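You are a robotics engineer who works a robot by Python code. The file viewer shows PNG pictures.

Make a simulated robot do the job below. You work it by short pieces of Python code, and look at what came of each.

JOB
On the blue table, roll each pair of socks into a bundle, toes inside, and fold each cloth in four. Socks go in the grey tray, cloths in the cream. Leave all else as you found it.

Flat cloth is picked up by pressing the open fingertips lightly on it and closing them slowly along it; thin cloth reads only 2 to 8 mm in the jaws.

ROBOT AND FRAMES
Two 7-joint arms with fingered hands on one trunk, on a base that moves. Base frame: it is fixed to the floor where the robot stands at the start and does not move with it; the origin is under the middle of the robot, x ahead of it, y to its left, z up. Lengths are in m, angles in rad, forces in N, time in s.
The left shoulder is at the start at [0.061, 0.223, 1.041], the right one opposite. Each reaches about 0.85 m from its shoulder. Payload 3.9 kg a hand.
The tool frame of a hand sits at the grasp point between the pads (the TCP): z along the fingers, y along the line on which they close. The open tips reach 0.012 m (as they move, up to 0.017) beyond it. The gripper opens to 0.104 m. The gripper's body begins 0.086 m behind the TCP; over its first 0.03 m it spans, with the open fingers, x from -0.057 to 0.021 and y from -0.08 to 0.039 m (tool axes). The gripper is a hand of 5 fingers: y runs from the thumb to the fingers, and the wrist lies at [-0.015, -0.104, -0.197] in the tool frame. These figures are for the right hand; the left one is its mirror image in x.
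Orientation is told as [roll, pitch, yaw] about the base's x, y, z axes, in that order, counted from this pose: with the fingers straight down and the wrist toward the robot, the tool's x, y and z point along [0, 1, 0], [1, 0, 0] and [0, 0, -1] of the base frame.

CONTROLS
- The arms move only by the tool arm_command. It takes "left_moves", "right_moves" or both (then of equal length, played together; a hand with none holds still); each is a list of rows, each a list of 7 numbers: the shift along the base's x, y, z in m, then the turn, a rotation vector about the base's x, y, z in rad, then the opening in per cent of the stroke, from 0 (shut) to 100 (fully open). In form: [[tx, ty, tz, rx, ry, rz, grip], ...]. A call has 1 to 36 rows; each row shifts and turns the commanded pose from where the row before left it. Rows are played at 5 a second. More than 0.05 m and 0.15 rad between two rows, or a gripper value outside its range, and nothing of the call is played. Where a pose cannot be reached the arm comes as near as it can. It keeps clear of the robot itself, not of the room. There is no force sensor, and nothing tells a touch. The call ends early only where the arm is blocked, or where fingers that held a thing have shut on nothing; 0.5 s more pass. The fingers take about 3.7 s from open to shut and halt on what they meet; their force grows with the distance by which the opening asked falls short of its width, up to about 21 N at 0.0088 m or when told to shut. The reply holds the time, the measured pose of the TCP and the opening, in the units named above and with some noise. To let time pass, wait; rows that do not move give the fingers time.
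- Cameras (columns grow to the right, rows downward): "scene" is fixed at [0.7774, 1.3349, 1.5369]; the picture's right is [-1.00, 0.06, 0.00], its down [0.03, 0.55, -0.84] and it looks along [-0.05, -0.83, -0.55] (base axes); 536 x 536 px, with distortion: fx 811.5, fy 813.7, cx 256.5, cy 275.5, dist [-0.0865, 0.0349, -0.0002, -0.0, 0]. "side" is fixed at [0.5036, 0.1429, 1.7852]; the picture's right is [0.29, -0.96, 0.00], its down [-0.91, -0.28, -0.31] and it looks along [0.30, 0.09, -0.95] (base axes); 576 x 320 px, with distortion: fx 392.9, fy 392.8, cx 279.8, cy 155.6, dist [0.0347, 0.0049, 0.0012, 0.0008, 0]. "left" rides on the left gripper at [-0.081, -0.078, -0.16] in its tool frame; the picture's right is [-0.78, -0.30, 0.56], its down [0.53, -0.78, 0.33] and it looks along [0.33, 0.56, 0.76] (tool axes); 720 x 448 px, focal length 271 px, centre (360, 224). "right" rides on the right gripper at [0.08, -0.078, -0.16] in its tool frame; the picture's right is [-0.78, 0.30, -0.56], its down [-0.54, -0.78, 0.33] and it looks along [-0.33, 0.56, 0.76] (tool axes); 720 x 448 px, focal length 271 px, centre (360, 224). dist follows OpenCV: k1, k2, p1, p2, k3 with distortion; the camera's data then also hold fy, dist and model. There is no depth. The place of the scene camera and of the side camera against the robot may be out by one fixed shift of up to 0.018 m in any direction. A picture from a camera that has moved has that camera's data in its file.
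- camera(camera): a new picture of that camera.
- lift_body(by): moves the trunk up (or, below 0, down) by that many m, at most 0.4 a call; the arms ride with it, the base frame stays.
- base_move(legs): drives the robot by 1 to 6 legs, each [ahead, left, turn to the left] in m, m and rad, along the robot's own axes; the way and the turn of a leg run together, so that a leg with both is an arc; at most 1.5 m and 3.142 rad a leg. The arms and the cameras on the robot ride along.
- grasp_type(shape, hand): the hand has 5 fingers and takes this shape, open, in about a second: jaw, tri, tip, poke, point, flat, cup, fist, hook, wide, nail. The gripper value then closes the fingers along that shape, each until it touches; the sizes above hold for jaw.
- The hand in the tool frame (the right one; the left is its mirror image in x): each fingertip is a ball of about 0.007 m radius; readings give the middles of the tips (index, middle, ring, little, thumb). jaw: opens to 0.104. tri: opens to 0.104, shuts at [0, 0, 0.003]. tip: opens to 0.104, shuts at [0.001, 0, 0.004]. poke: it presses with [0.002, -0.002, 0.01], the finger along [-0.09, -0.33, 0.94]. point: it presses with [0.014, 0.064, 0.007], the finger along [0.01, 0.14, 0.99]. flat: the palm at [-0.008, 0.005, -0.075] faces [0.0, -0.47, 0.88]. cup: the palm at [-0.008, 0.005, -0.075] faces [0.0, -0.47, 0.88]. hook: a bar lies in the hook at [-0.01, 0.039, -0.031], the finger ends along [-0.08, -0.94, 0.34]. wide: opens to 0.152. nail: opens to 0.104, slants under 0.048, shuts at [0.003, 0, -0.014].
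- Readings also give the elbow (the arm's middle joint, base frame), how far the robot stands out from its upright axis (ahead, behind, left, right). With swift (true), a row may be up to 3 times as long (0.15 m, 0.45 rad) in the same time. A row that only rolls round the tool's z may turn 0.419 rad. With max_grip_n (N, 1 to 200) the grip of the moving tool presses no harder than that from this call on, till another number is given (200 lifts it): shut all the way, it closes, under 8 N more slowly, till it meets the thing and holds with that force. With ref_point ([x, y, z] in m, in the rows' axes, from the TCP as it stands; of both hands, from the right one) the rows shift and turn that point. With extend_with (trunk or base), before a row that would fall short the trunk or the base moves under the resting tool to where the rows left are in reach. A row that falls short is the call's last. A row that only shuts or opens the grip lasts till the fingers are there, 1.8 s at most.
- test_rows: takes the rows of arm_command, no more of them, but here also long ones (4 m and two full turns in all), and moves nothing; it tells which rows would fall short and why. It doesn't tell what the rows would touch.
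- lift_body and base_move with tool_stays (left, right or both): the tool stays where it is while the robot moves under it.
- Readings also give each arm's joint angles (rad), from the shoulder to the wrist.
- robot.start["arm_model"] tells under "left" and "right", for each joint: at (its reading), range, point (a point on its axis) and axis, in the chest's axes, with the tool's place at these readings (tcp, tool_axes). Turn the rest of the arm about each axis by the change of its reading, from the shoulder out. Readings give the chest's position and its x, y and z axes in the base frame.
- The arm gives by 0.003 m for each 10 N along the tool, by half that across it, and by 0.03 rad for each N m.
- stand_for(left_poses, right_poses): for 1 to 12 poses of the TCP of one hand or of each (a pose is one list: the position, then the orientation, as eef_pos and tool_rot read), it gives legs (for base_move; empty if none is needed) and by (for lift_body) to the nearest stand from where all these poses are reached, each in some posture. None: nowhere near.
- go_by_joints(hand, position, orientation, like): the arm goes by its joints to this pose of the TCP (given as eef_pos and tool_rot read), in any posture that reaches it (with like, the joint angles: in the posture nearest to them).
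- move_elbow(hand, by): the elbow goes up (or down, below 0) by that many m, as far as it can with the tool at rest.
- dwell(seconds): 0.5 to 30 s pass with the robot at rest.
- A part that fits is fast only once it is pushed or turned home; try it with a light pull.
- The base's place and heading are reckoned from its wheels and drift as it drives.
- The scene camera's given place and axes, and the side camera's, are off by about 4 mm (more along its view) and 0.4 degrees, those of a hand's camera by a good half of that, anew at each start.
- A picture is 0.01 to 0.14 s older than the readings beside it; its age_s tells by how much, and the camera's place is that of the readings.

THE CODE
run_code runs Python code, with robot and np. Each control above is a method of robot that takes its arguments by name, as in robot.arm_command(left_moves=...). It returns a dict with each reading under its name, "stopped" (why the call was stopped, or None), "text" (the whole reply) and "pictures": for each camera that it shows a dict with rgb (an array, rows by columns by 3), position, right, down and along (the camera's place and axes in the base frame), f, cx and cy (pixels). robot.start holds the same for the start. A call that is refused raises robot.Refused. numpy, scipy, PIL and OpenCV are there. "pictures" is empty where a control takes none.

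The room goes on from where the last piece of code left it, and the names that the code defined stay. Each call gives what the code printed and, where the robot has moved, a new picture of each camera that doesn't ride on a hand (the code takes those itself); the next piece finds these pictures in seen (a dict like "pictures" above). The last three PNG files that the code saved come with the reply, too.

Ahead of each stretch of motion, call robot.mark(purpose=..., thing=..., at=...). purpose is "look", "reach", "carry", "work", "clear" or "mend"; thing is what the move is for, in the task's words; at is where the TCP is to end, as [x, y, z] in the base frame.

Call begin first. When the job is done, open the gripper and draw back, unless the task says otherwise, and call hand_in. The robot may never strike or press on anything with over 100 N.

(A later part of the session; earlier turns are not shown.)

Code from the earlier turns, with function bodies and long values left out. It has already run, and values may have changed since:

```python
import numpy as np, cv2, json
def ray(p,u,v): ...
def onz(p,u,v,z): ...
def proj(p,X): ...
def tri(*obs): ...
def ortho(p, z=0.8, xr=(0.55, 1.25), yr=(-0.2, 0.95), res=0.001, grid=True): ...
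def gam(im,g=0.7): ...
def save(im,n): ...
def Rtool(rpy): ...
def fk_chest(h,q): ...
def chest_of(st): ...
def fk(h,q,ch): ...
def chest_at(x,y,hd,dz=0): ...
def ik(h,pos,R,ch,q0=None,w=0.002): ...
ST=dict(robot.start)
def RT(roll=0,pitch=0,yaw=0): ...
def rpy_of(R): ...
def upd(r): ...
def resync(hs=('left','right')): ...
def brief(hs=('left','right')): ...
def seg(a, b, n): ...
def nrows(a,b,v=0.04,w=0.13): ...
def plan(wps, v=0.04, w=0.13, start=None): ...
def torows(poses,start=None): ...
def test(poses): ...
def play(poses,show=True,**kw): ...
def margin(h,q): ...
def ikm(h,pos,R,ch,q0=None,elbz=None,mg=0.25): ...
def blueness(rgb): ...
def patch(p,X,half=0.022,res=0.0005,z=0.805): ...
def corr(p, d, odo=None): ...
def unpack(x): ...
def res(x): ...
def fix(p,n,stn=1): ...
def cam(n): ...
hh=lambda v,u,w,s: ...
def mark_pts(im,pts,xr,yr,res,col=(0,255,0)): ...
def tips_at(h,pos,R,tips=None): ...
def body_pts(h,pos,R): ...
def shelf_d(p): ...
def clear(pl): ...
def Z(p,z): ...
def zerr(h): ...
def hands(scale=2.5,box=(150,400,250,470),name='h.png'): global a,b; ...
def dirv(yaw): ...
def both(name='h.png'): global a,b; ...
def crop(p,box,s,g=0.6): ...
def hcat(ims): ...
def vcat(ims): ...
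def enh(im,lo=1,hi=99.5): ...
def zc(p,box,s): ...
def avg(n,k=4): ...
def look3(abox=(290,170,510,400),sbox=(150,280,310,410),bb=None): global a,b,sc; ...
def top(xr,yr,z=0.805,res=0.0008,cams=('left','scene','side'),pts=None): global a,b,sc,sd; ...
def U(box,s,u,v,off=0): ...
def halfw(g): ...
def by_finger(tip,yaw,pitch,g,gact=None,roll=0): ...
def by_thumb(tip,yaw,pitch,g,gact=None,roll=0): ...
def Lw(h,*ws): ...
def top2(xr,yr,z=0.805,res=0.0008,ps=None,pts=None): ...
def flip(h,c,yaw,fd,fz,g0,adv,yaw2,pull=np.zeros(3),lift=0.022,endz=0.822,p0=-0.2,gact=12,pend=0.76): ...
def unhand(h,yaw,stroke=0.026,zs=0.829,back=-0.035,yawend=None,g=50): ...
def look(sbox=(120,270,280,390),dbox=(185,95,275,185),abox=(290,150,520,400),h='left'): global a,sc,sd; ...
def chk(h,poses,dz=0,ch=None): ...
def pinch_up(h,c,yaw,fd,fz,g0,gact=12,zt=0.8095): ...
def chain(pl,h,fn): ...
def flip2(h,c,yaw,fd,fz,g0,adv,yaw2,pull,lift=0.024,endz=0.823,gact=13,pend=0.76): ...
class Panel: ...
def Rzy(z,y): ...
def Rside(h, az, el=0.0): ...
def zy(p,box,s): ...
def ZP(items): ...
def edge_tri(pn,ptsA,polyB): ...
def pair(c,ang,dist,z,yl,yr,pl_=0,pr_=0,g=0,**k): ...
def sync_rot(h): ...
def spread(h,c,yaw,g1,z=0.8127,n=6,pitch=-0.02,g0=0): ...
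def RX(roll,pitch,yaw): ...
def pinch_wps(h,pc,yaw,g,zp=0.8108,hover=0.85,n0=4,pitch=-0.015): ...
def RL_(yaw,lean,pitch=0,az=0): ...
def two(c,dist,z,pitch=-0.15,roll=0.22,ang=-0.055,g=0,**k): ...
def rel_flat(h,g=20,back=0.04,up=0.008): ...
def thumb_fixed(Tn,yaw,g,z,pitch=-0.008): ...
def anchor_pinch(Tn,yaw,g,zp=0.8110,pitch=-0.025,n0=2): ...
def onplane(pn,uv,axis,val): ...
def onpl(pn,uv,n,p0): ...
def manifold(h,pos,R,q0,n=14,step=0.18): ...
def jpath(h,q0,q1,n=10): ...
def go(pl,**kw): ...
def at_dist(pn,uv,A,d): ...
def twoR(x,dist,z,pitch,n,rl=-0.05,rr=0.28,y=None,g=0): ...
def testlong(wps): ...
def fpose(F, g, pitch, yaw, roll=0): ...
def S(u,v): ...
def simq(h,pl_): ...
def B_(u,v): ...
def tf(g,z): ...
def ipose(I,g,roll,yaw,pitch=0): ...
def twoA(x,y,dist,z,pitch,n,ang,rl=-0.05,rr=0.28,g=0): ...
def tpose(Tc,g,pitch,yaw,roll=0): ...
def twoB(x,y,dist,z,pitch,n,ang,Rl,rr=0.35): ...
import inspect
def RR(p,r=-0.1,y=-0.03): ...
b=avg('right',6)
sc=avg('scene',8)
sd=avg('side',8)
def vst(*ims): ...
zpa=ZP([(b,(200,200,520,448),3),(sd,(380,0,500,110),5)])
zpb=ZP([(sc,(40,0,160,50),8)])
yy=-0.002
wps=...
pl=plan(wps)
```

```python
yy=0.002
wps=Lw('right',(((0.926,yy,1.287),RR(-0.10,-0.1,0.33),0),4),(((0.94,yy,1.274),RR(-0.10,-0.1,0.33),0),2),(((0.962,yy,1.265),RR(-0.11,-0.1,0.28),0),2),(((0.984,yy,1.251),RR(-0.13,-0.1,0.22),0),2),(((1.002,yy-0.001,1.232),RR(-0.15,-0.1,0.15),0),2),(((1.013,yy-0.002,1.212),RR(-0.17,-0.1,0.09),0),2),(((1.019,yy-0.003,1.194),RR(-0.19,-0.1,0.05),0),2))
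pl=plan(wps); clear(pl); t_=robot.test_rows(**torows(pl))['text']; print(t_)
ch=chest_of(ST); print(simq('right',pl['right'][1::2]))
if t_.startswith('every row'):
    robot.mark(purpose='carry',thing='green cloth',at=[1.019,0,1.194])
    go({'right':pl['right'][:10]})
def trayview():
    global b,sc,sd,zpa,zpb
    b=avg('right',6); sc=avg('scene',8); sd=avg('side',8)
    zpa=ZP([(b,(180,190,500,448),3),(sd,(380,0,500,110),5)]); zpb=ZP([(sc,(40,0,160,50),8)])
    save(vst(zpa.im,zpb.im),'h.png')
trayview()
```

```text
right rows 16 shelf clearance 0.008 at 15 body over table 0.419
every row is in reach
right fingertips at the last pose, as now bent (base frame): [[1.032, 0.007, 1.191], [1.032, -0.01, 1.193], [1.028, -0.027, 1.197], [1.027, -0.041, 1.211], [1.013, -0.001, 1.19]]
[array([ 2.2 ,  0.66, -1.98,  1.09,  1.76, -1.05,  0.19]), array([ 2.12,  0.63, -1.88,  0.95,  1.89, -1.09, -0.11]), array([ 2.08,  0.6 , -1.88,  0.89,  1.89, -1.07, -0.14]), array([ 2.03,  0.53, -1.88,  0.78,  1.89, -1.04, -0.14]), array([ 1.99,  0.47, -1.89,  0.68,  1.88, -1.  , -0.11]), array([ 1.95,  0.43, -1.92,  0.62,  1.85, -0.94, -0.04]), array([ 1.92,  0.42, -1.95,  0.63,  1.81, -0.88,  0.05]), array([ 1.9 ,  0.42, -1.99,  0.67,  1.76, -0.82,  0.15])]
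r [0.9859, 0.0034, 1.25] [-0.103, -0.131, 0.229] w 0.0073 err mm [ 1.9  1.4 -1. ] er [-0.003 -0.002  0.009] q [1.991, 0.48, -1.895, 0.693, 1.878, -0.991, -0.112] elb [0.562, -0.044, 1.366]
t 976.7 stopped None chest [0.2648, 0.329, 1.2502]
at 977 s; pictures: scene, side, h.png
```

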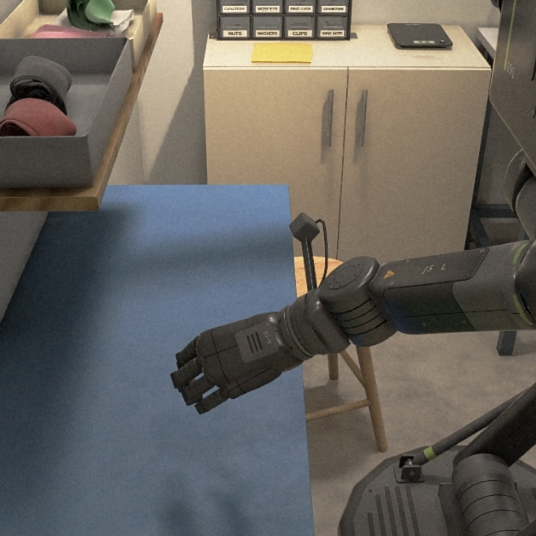

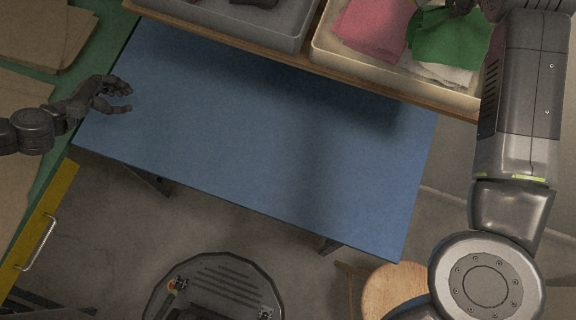

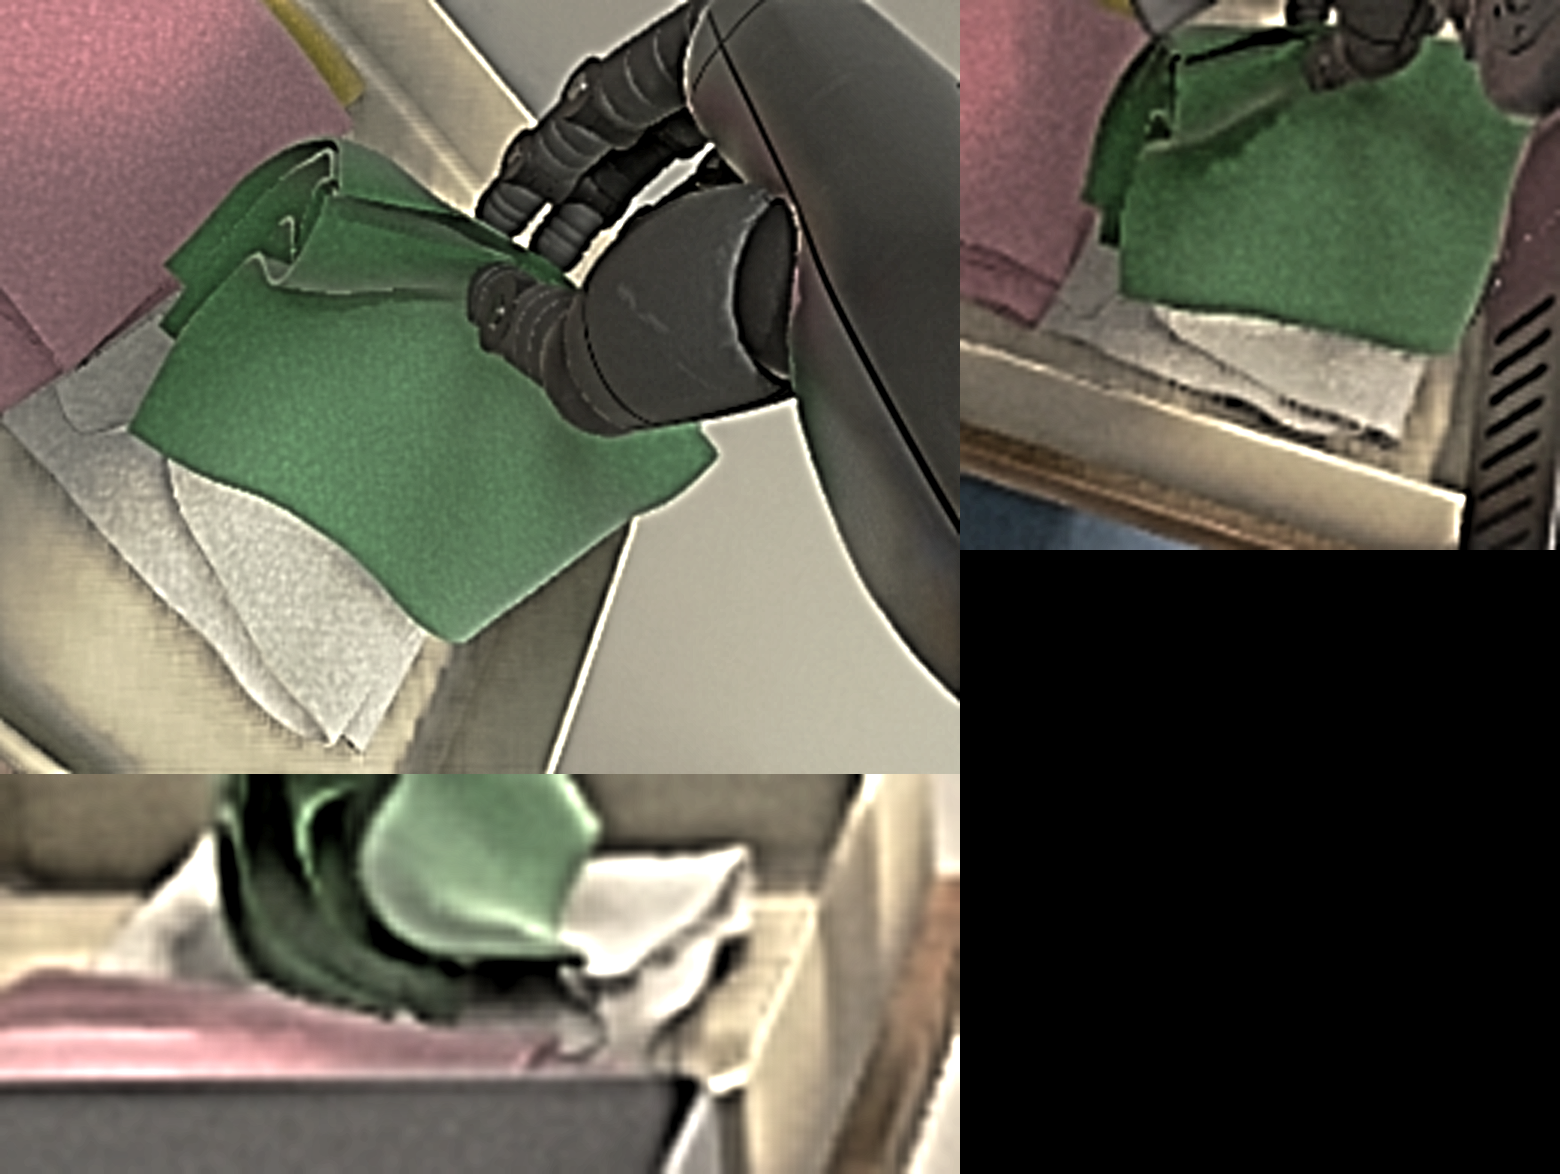

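```python
go({'right':pl['right'][10:]}); trayview()
```

```text
r [1.0208, 0.0004, 1.1928] [-0.1, -0.192, 0.054] w 0.0073 err mm [ 1.8  1.4 -1.2] er [ 0.    -0.002  0.004] q [1.915, 0.429, -2.028, 0.684, 1.791, -0.798, 0.154] elb [0.577, -0.03, 1.345]
t 978.5 stopped None chest [0.2649, 0.329, 1.2509]
at 979 s; pictures: scene, side, h.png
```

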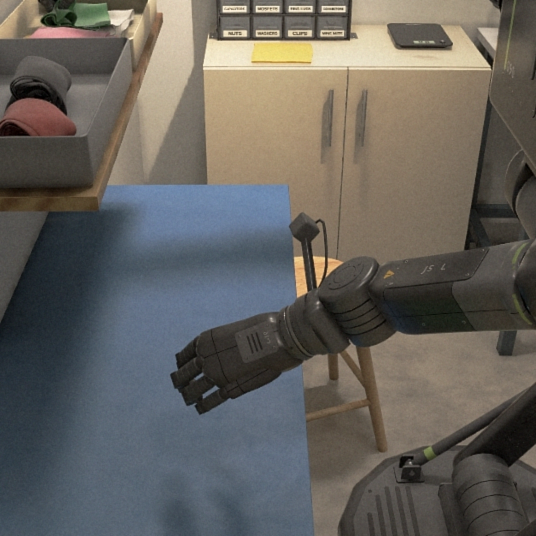

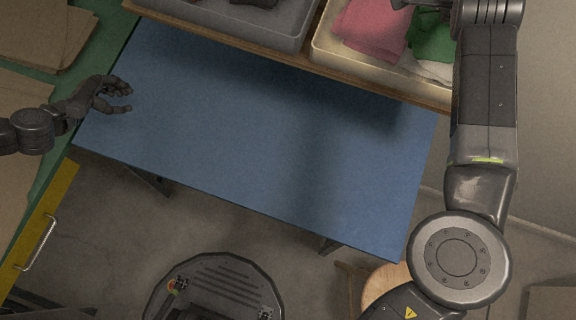

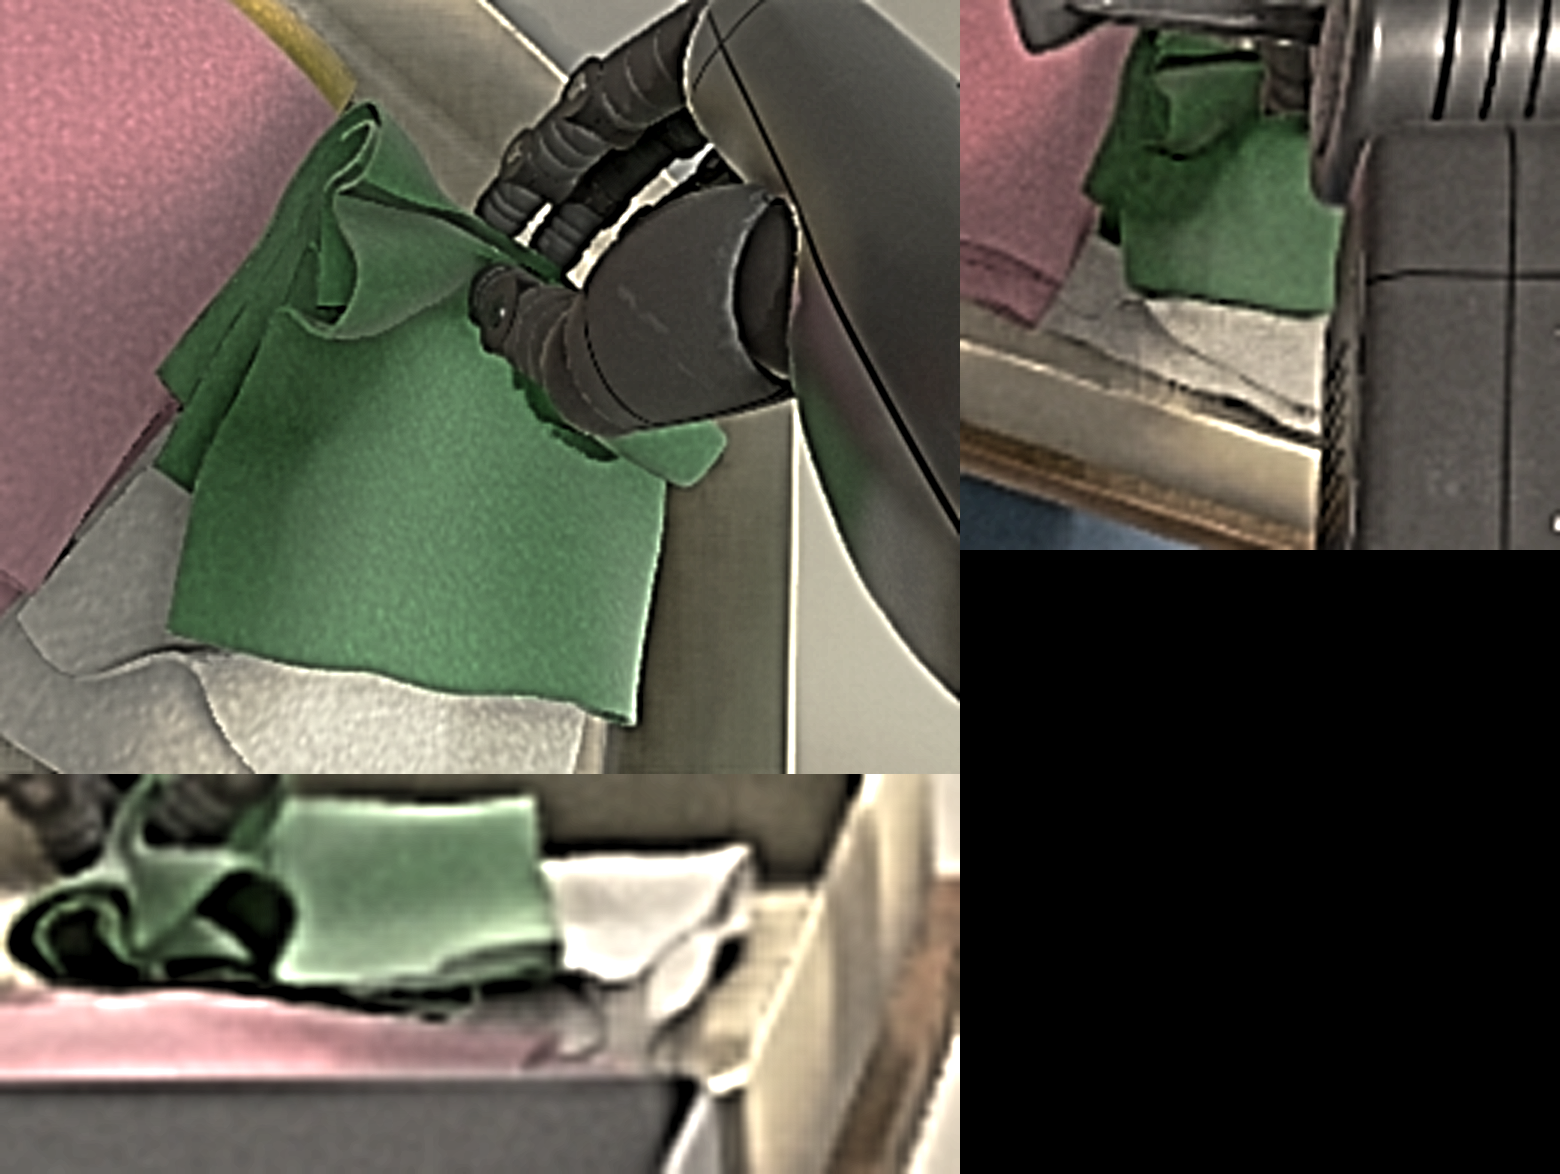

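```python
for u in [(160,372),(157,468),(172,635),(635,722),(375,110)]: print(u,np.round(zpa.z(u,1.17),3))
yy=0.0
wps=Lw('right',(((1.003,yy,1.23),RR(-0.17,-0.1,0.13),0),2),(((0.982,yy,1.258),RR(-0.2,-0.1,0.2),0),2),(((0.975,yy,1.295),RR(-0.3,-0.1,0.28),0),2),(((1.015,yy,1.30),RR(-0.45,-0.1,0.33),0),3),(((1.036,yy,1.285),RR(-0.52,-0.1,0.33),0),2))
pl=plan(wps); clear(pl); t_=robot.test_rows(**torows(pl))['text']; print(t_)
wps2=Lw('right',(((1.034,yy,1.27),RR(-0.52,-0.1,0.33),0),2),(((1.012,yy,1.263),RR(-0.5,-0.1,0.3),0),2),(((0.99,yy,1.255),RR(-0.48,-0.1,0.24),0),2),(((0.968,yy,1.24),RR(-0.45,-0.1,0.16),0),2),(((0.953,yy,1.218),RR(-0.4,-0.1,0.08),0),2),(((0.946,yy,1.196),RR(-0.35,-0.1,0.02),0),2))
pl2=plan(wps+wps2); print(robot.test_rows(**torows(pl2))['text'])
ch=chest_of(ST); print(simq('right',pl2['right'][1::2]))
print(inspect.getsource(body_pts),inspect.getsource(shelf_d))
```

```text
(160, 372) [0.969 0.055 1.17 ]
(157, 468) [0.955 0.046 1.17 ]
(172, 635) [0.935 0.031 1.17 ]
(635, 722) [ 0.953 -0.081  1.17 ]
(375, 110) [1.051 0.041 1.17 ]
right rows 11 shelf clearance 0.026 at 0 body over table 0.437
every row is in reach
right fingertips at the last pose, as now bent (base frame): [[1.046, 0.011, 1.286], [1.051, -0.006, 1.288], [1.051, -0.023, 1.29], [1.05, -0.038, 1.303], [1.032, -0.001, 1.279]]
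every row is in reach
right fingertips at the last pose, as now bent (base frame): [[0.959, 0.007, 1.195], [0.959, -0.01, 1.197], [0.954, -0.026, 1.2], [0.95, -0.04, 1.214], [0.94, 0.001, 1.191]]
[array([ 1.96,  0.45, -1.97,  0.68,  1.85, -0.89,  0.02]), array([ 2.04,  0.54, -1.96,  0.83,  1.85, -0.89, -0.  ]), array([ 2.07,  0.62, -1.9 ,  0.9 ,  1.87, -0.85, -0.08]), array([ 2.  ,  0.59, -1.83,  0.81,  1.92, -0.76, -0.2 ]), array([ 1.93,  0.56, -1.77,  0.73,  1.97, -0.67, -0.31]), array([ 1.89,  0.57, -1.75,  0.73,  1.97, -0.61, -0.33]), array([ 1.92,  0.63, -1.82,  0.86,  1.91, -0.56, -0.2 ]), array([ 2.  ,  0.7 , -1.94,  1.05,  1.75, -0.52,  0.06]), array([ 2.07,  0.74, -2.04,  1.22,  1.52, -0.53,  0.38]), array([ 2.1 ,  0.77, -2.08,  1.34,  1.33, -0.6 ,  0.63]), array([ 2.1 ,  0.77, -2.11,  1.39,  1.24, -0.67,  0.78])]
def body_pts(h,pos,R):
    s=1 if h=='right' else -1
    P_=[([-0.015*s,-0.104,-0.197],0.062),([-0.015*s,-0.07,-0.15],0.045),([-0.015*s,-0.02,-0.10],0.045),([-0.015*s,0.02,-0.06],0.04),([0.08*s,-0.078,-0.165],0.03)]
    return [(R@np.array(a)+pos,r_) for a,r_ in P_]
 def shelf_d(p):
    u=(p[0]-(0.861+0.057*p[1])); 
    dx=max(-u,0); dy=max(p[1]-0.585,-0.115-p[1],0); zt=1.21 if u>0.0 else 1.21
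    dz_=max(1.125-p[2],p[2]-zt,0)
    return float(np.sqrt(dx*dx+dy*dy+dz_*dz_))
at 979 s; pictures: scene, side
```

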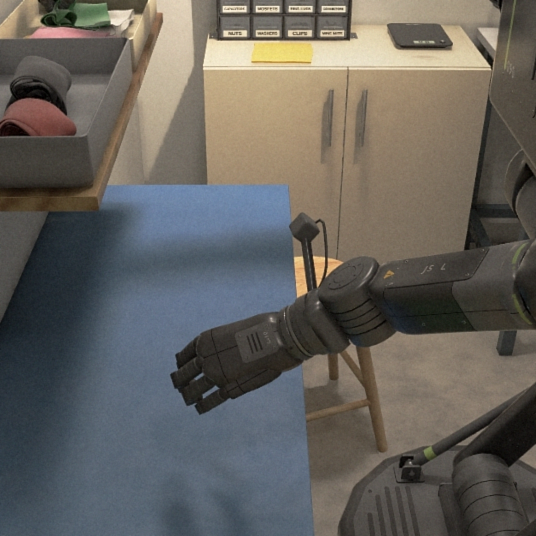

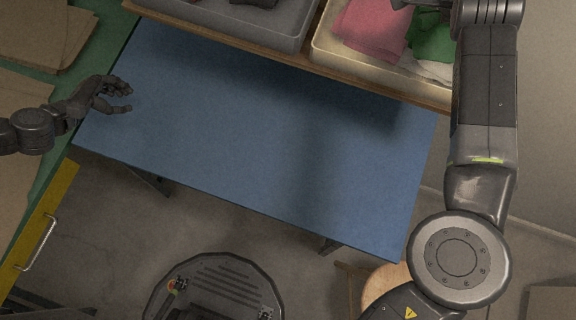

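```python
robot.mark(purpose='mend',thing='green cloth',at=[1.036,0,1.285])
go(pl)
def trayview(sb=(20,0,160,50),k=7):
    global b,sc,sd,zpa,zpb
    b=avg('right',6); sc=avg('scene',8); sd=avg('side',8)
    zpa=ZP([(b,(180,190,500,448),3),(sd,(380,0,500,110),5)]); zpb=ZP([(sc,sb,k)])
    save(vst(zpa.im,zpb.im),'h.png')
trayview()
```

```text
r [1.0373, 0.0019, 1.2837] [-0.098, -0.52, 0.333] w 0.0076 err mm [ 1.3  1.9 -1.3] er [0.002 0.001 0.004] q [1.885, 0.559, -1.712, 0.707, 1.957, -0.634, -0.34] elb [0.56, -0.066, 1.337]
t 981.9 stopped None chest [0.2649, 0.3288, 1.2509]
at 983 s; pictures: scene, side, h.png
```

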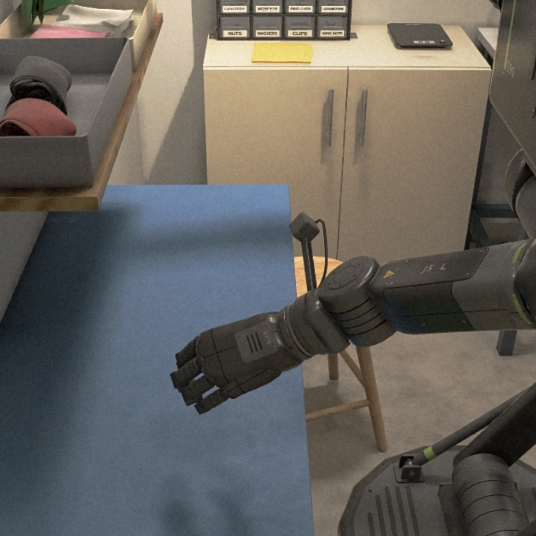

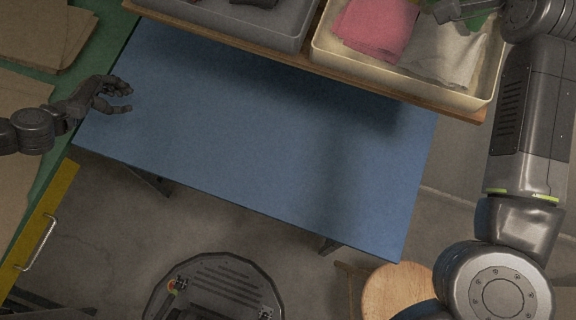

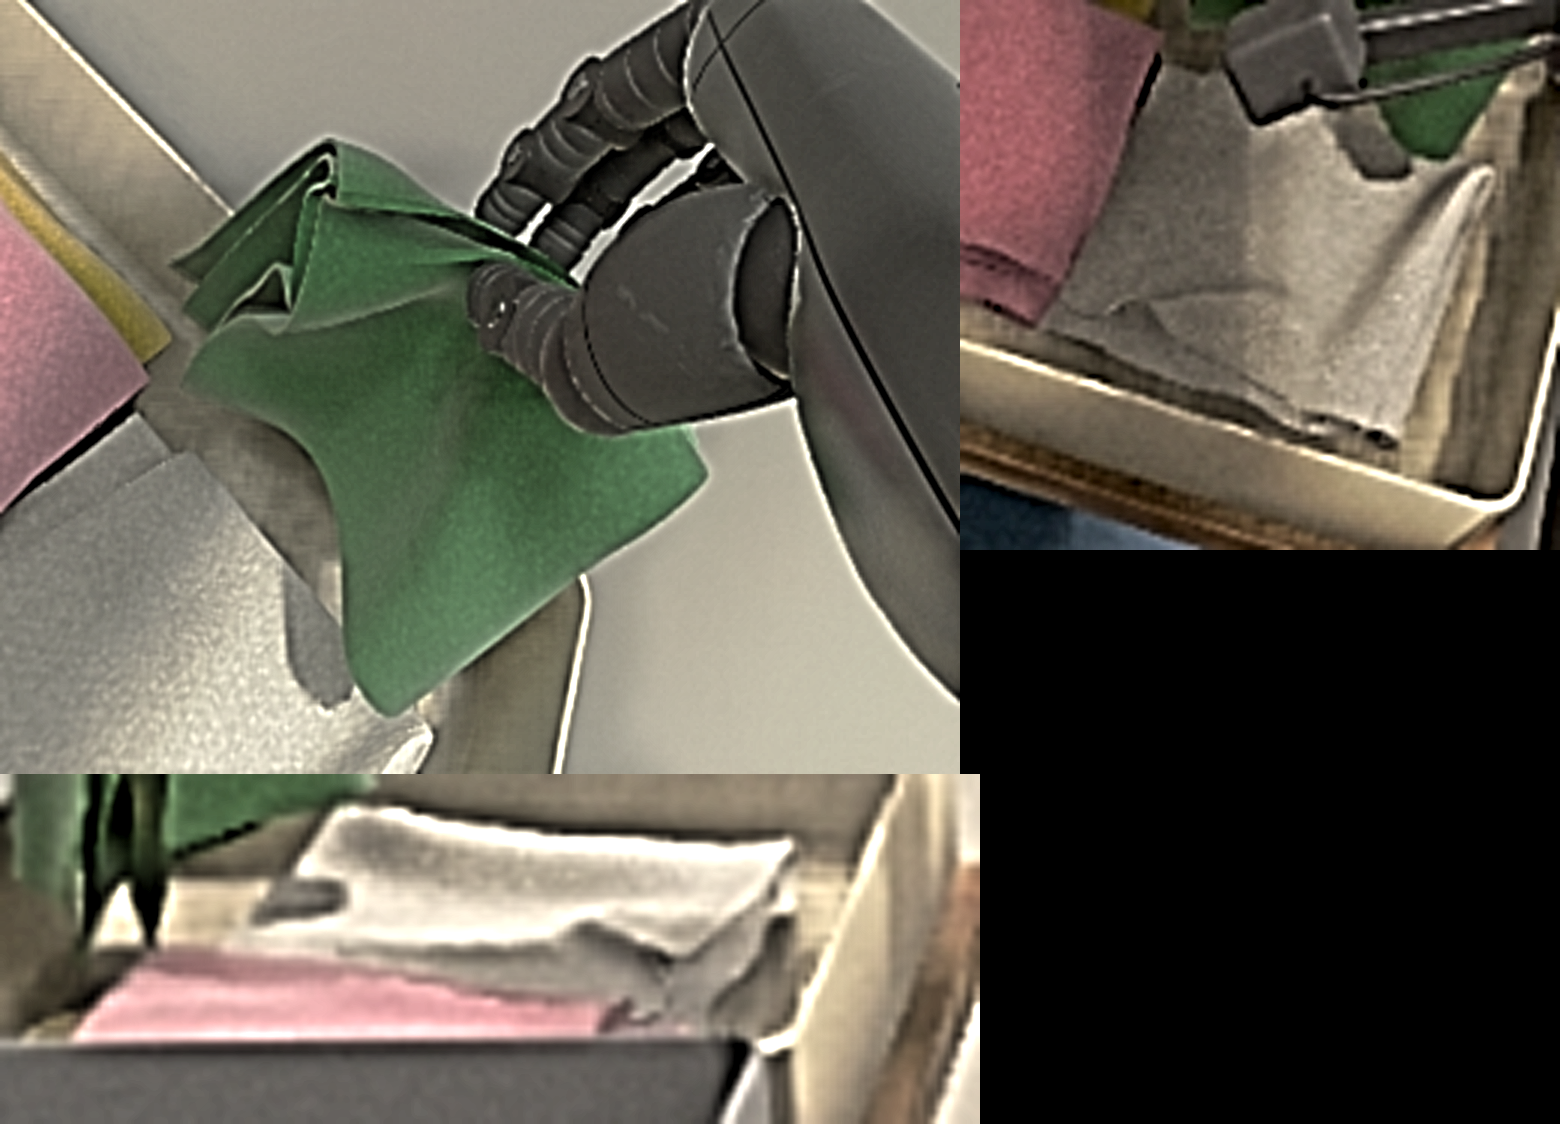

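```python
H=zpa.im.shape[0]
def T2(ra,s_): return tri(zpa.pt(*ra),zpb.pt(s_[0],s_[1]-H))
print('white raised corner',T2((430,738),(345,810)))
print('green fold corner',T2((388,715),(378,782)), zpa.tri((388,715),(1430,160)))
print('raw top',T2((183,385),(150,945)),'raw2',T2((185,308),(88,950)),'raw3',T2((172,265),(50,905)))
print('white far edge',[zpa.z(u,1.165).round(3) for u in [(135,412),(190,455),(330,615)]])
print('white near corner',T2((0,0),(790,845)) if 0 else zpa.z((1395,440),1.165))
```

```text
white raised corner (array([ 1.0161, -0.0802,  1.1716]), [0.0011, 0.0011])
green fold corner (array([ 1.0042, -0.0589,  1.1838]), [0.0016, 0.0016]) (array([ 1.005 , -0.0585,  1.1816]), [0.0027, 0.0027])
raw top (array([1.0445, 0.0339, 1.1722]), [0.0016, 0.0016]) raw2 (array([1.0569, 0.0496, 1.1776]), [0.004, 0.004]) raw3 (array([1.059 , 0.0611, 1.1888]), [0.0008, 0.0008])
white far edge [array([1.036, 0.038, 1.165]), array([1.037, 0.018, 1.165]), array([ 1.03 , -0.041,  1.165])]
white near corner [ 0.9012 -0.0686  1.165 ]
at 983 s; pictures: none, as the robot has not moved
```

```python
yy=0.004
wps2=Lw('right',(((1.03,yy,1.28),RR(-0.62,-0.1,0.55),0),3),(((1.028,yy,1.26),RR(-0.62,-0.1,0.55),0),2),(((1.005,yy,1.258),RR(-0.58,-0.1,0.45),0),2),(((0.982,yy-0.002,1.254),RR(-0.53,-0.1,0.3),0),2),(((0.963,yy-0.003,1.24),RR(-0.47,-0.1,0.15),0),2),(((0.95,yy-0.004,1.218),RR(-0.4,-0.1,0.03),0),2),(((0.944,yy-0.004,1.196),RR(-0.35,-0.1,-0.05),0),2))
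pl2=plan(wps2); clear(pl2); t_=robot.test_rows(**torows(pl2))['text']; print(t_)
print(robot.test_rows(**torows({'right':pl2['right'][:5]}))['text'])
ch=chest_of(ST); print(simq('right',pl2['right'][::2]))
```

```text
right rows 15 shelf clearance 0.010 at 14 body over table 0.422
every row is in reach
right fingertips at the last pose, as now bent (base frame): [[0.957, 0.006, 1.195], [0.956, -0.011, 1.197], [0.95, -0.027, 1.2], [0.945, -0.04, 1.213], [0.938, 0.001, 1.191]]
every row is in reach
right fingertips at the last pose, as now bent (base frame): [[1.036, 0.016, 1.262], [1.044, 0.001, 1.264], [1.048, -0.016, 1.265], [1.049, -0.032, 1.277], [1.025, 0.002, 1.253]]
[array([ 1.84,  0.57, -1.62,  0.69,  2.03, -0.65, -0.5 ]), array([ 1.76,  0.58, -1.44,  0.61,  2.19, -0.74, -0.82]), array([ 1.72,  0.61, -1.44,  0.68,  2.18, -0.69, -0.81]), array([ 1.82,  0.74, -1.64,  0.97,  1.99, -0.55, -0.42]), array([ 1.94,  0.8 , -1.81,  1.2 ,  1.57, -0.52,  0.15]), array([ 1.98,  0.82, -1.86,  1.34,  1.24, -0.65,  0.57]), array([ 1.99,  0.81, -1.89,  1.4 ,  1.12, -0.78,  0.77]), array([ 1.98,  0.79, -1.91,  1.42,  1.08, -0.86,  0.88])]
at 983 s; pictures: scene, side
```

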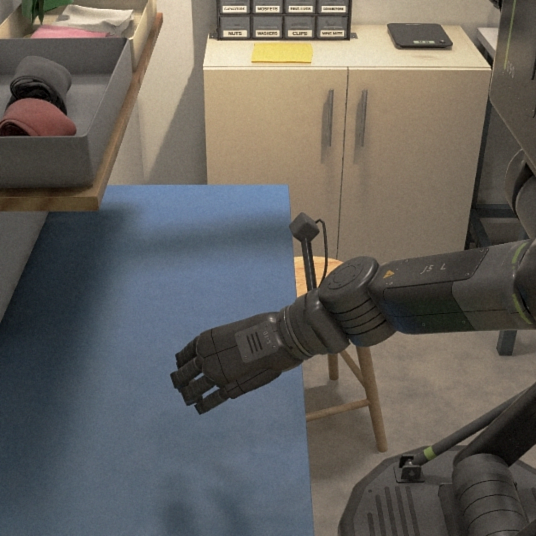

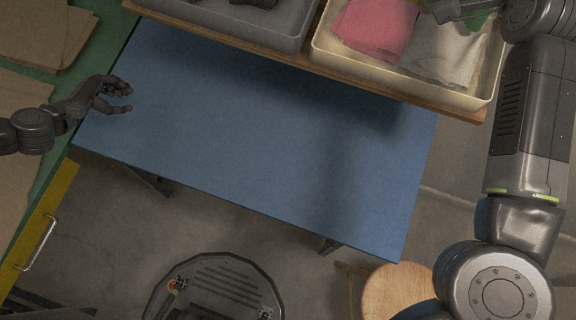

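```python
robot.mark(purpose='carry',thing='green cloth',at=[0.944,0,1.196])
go({'right':pl2['right'][:9]}); trayview()
```

```text
r [0.9833, 0.0033, 1.2532] [-0.099, -0.534, 0.309] w 0.0076 err mm [ 1.3  1.3 -0.8] er [ 0.002 -0.004  0.01 ] q [2.04, 0.777, -2.005, 1.197, 1.721, -0.429, 0.11] elb [0.505, -0.124, 1.354]
t 985.0 stopped None chest [0.2639, 0.3289, 1.2505]
at 985 s; pictures: scene, side, h.png
```

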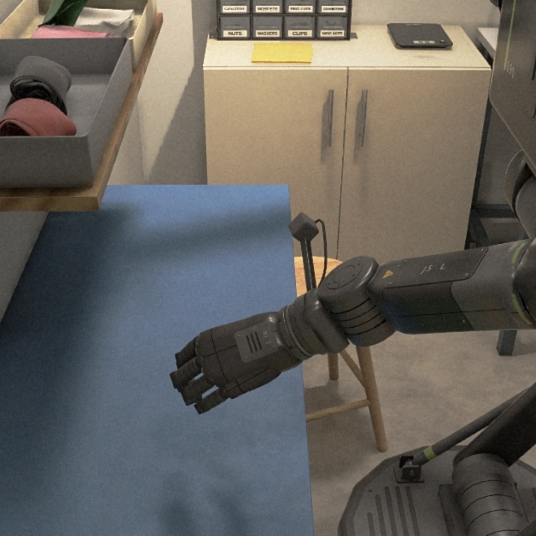

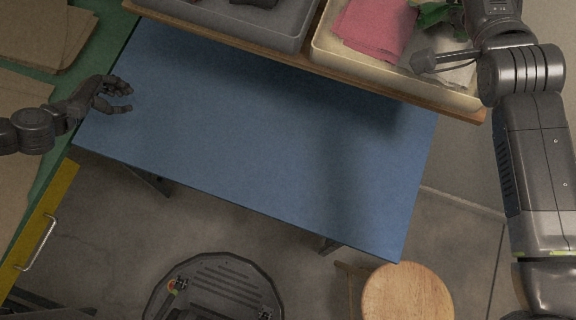

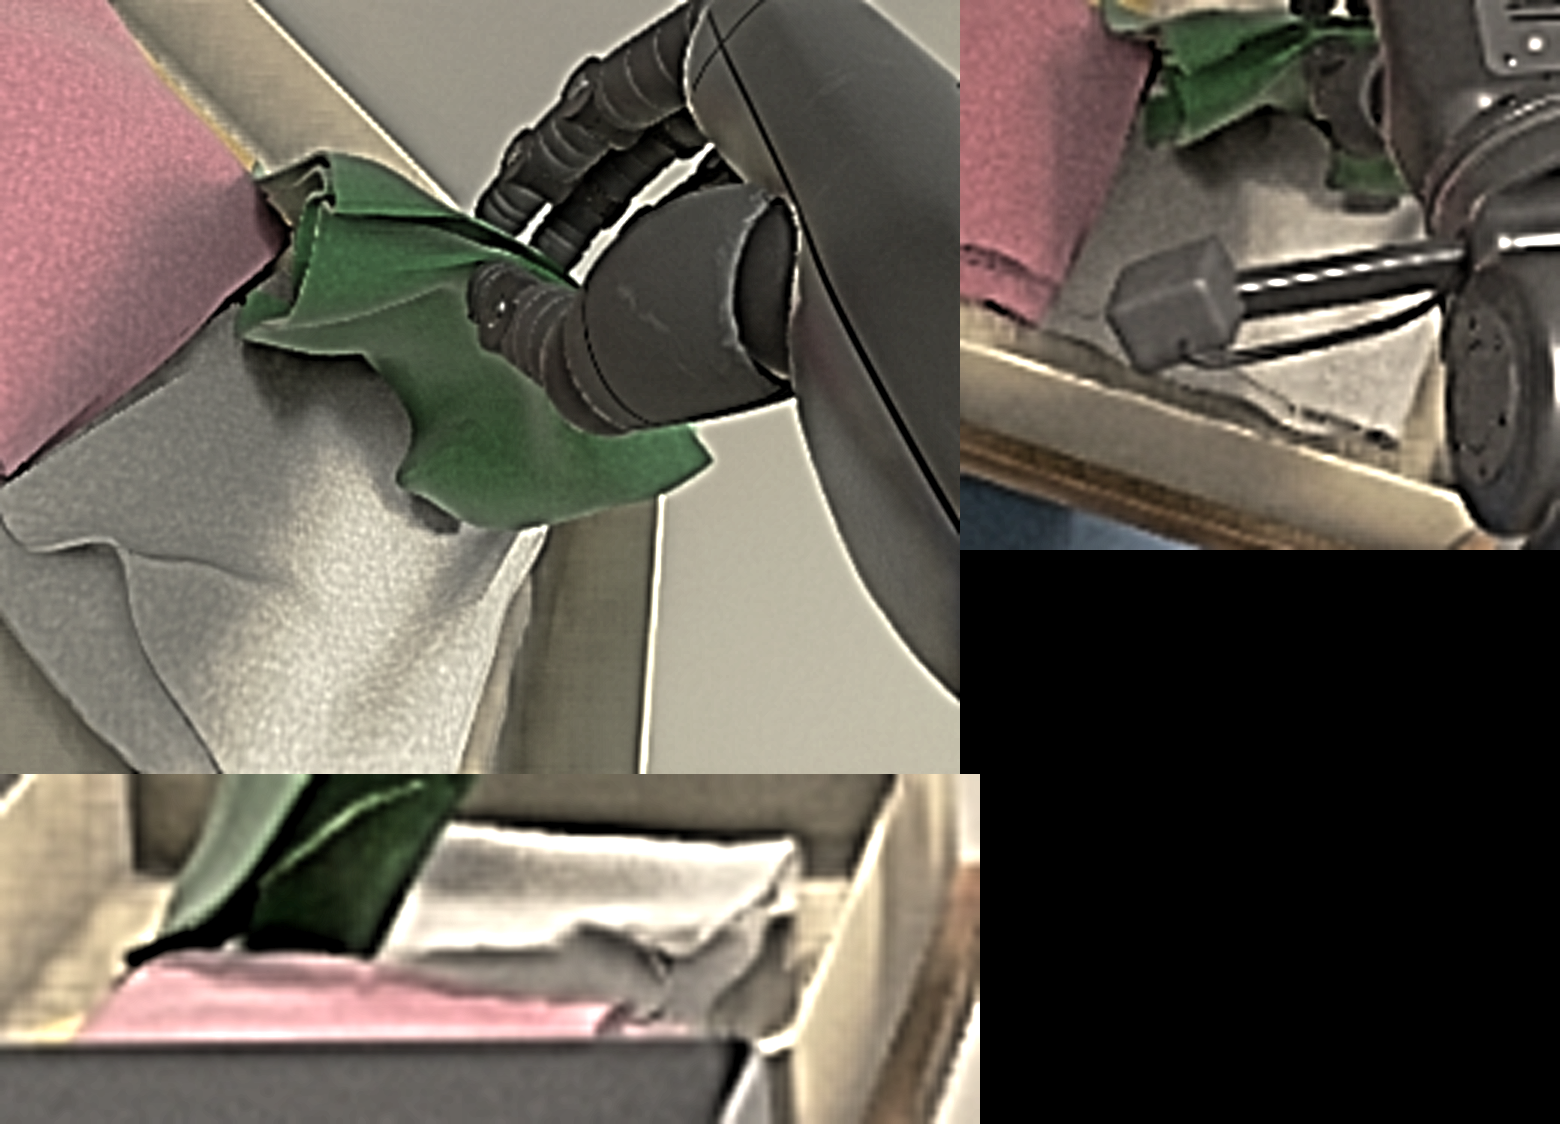

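```python
go({'right':pl2['right'][9:13]}); trayview()
```

```text
r [0.9515, 0.0015, 1.2171] [-0.099, -0.398, 0.033] w 0.0073 err mm [ 1.5  1.5 -0.9] er [0.001 0.002 0.003] q [2.136, 0.759, -2.136, 1.401, 1.213, -0.665, 0.833] elb [0.499, -0.12, 1.375]
t 986.5 stopped None chest [0.2644, 0.3291, 1.2504]
at 987 s; pictures: scene, side, h.png
```

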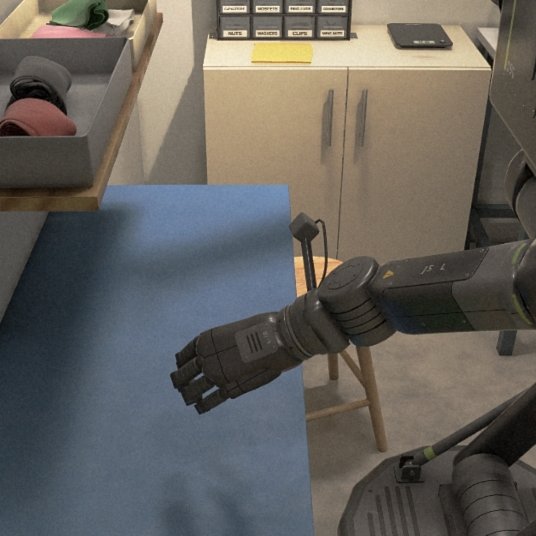

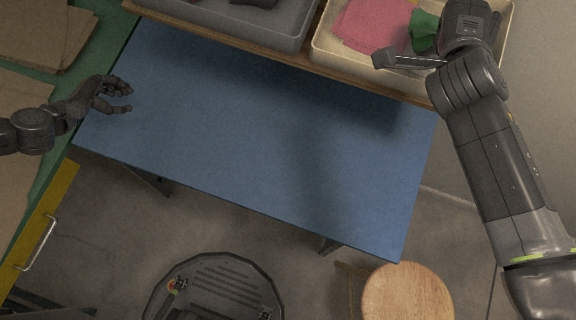

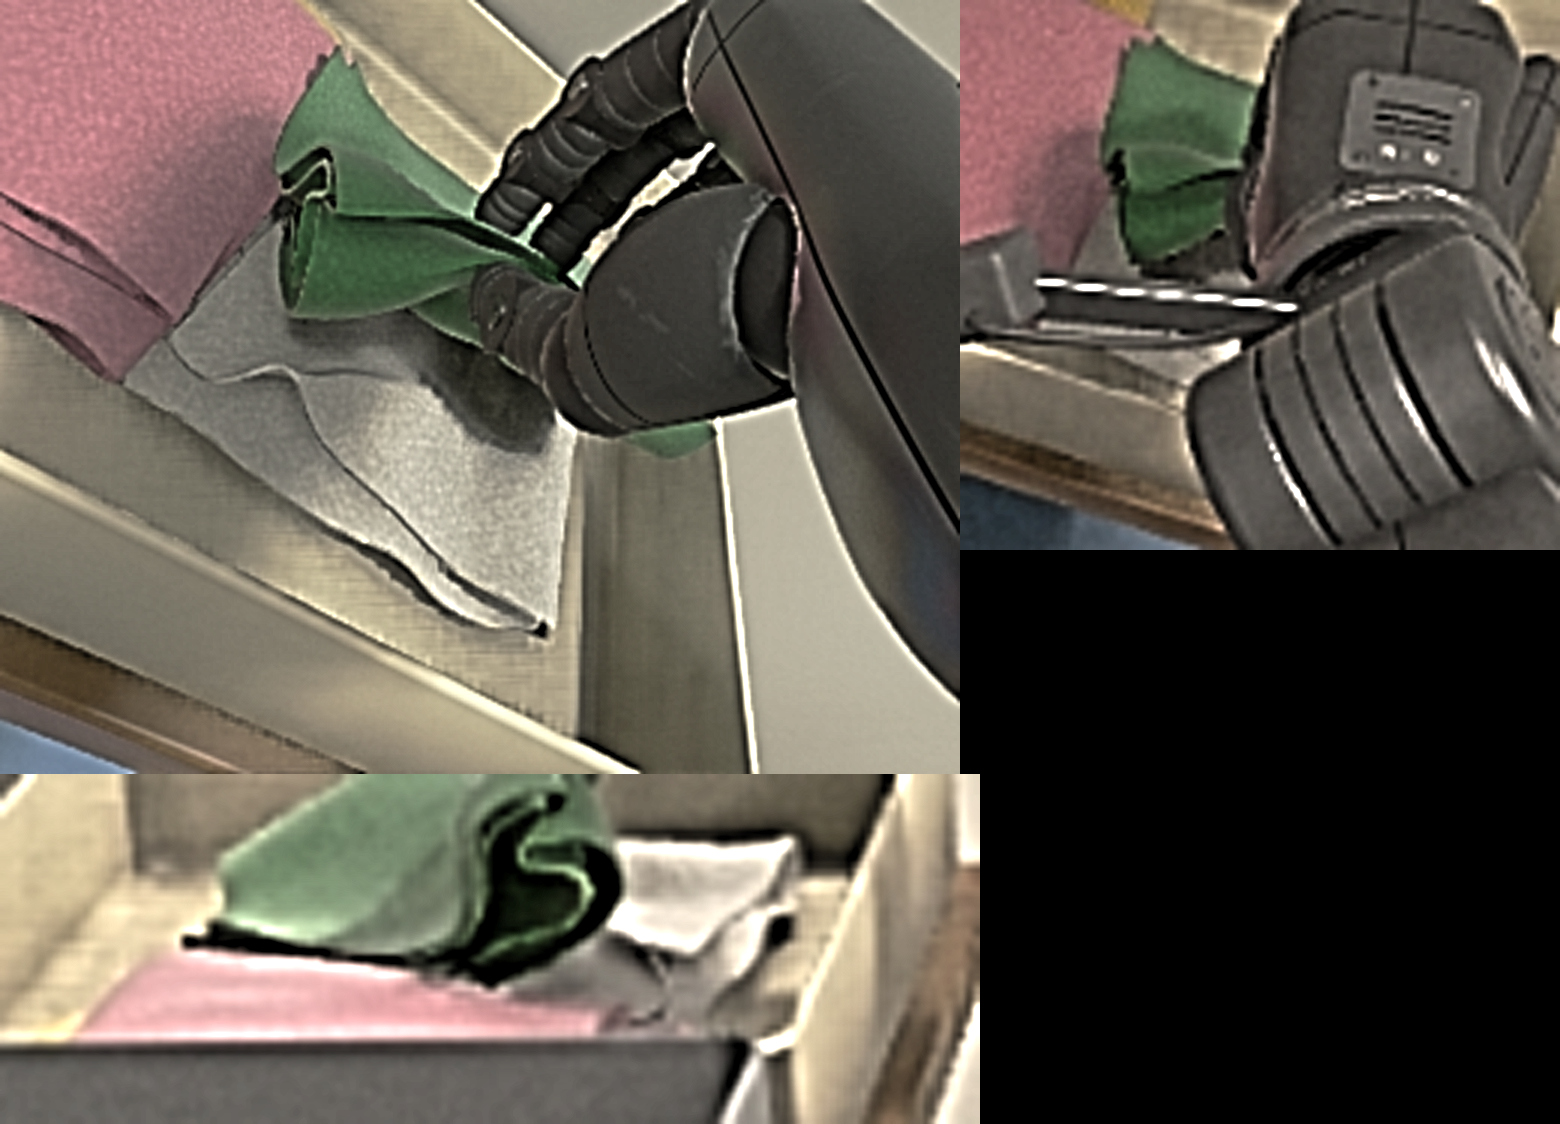

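```python
pl3=plan(Lw('right',(((0.936,0.0,1.194),RR(-0.32,-0.1,-0.04),0),3))); clear(pl3)
go(pl3); trayview()
```

```text
right rows 3 shelf clearance 0.008 at 2 body over table 0.420
r [0.9373, 0.0014, 1.1934] [-0.096, -0.321, -0.038] w 0.0073 err mm [ 1.3  1.4 -0.6] er [ 0.004 -0.001  0.003] q [2.129, 0.75, -2.147, 1.438, 1.203, -0.761, 0.908] elb [0.501, -0.118, 1.374]
t 987.5 stopped None chest [0.2645, 0.3288, 1.2504]
at 988 s; pictures: scene, side, h.png
```

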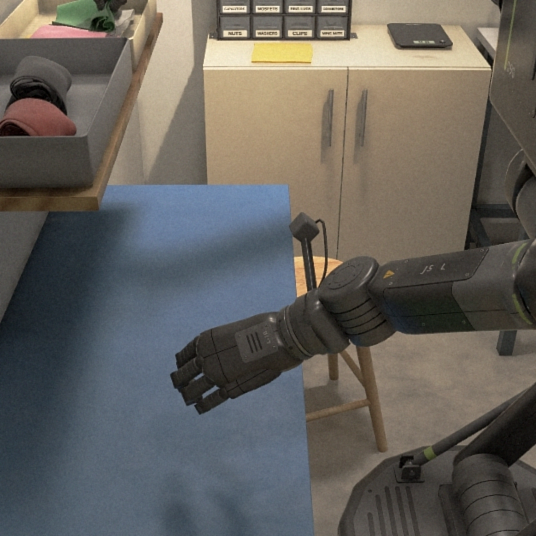

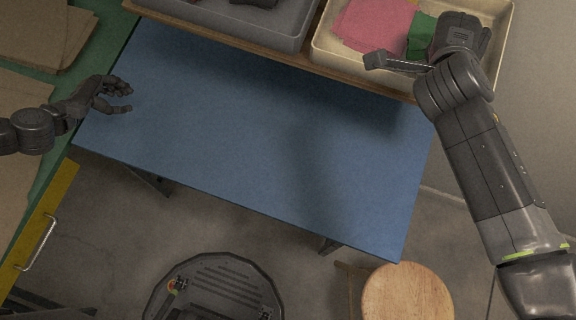

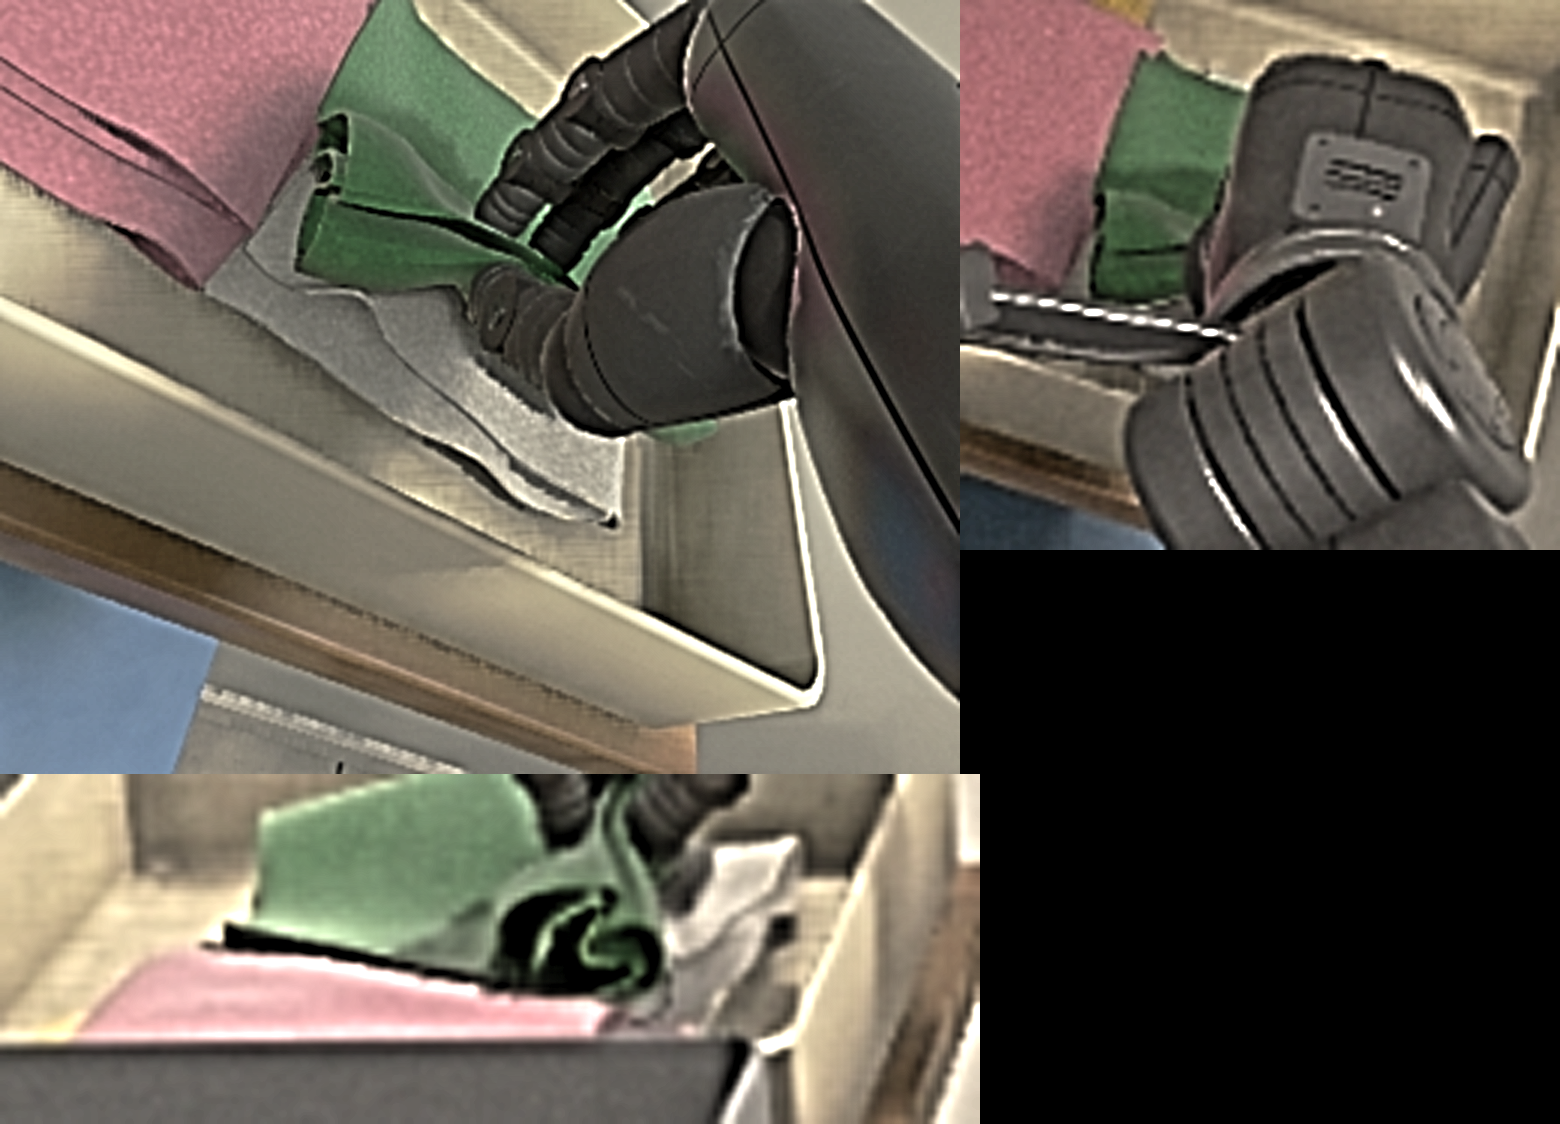

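```python
robot.mark(purpose='clear',thing='green cloth',at=[0.925,0,1.255])
pl=plan(Lw('right',(((0.926,0.0,1.193),RR(-0.24,-0.1,-0.04),20),5),(((0.92,0.0,1.205),RR(-0.18,-0.1,-0.04),20),2),(((0.917,0.0,1.228),RR(-0.16,-0.1,-0.04),20),2),(((0.925,0.0,1.255),RR(-0.16,-0.1,-0.04),20),2)))
go(pl); trayview()
```

```text
r [0.9264, 0.0018, 1.2542] [-0.098, -0.161, -0.037] w 0.0219 err mm [ 1.4  1.8 -0.8] er [ 0.002 -0.001  0.003] q [2.192, 0.665, -2.065, 1.227, 1.564, -0.983, 0.555] elb [0.508, -0.095, 1.399]
t 990.2 stopped None chest [0.2645, 0.3291, 1.2506]
at 990 s; pictures: scene, side, h.png
```

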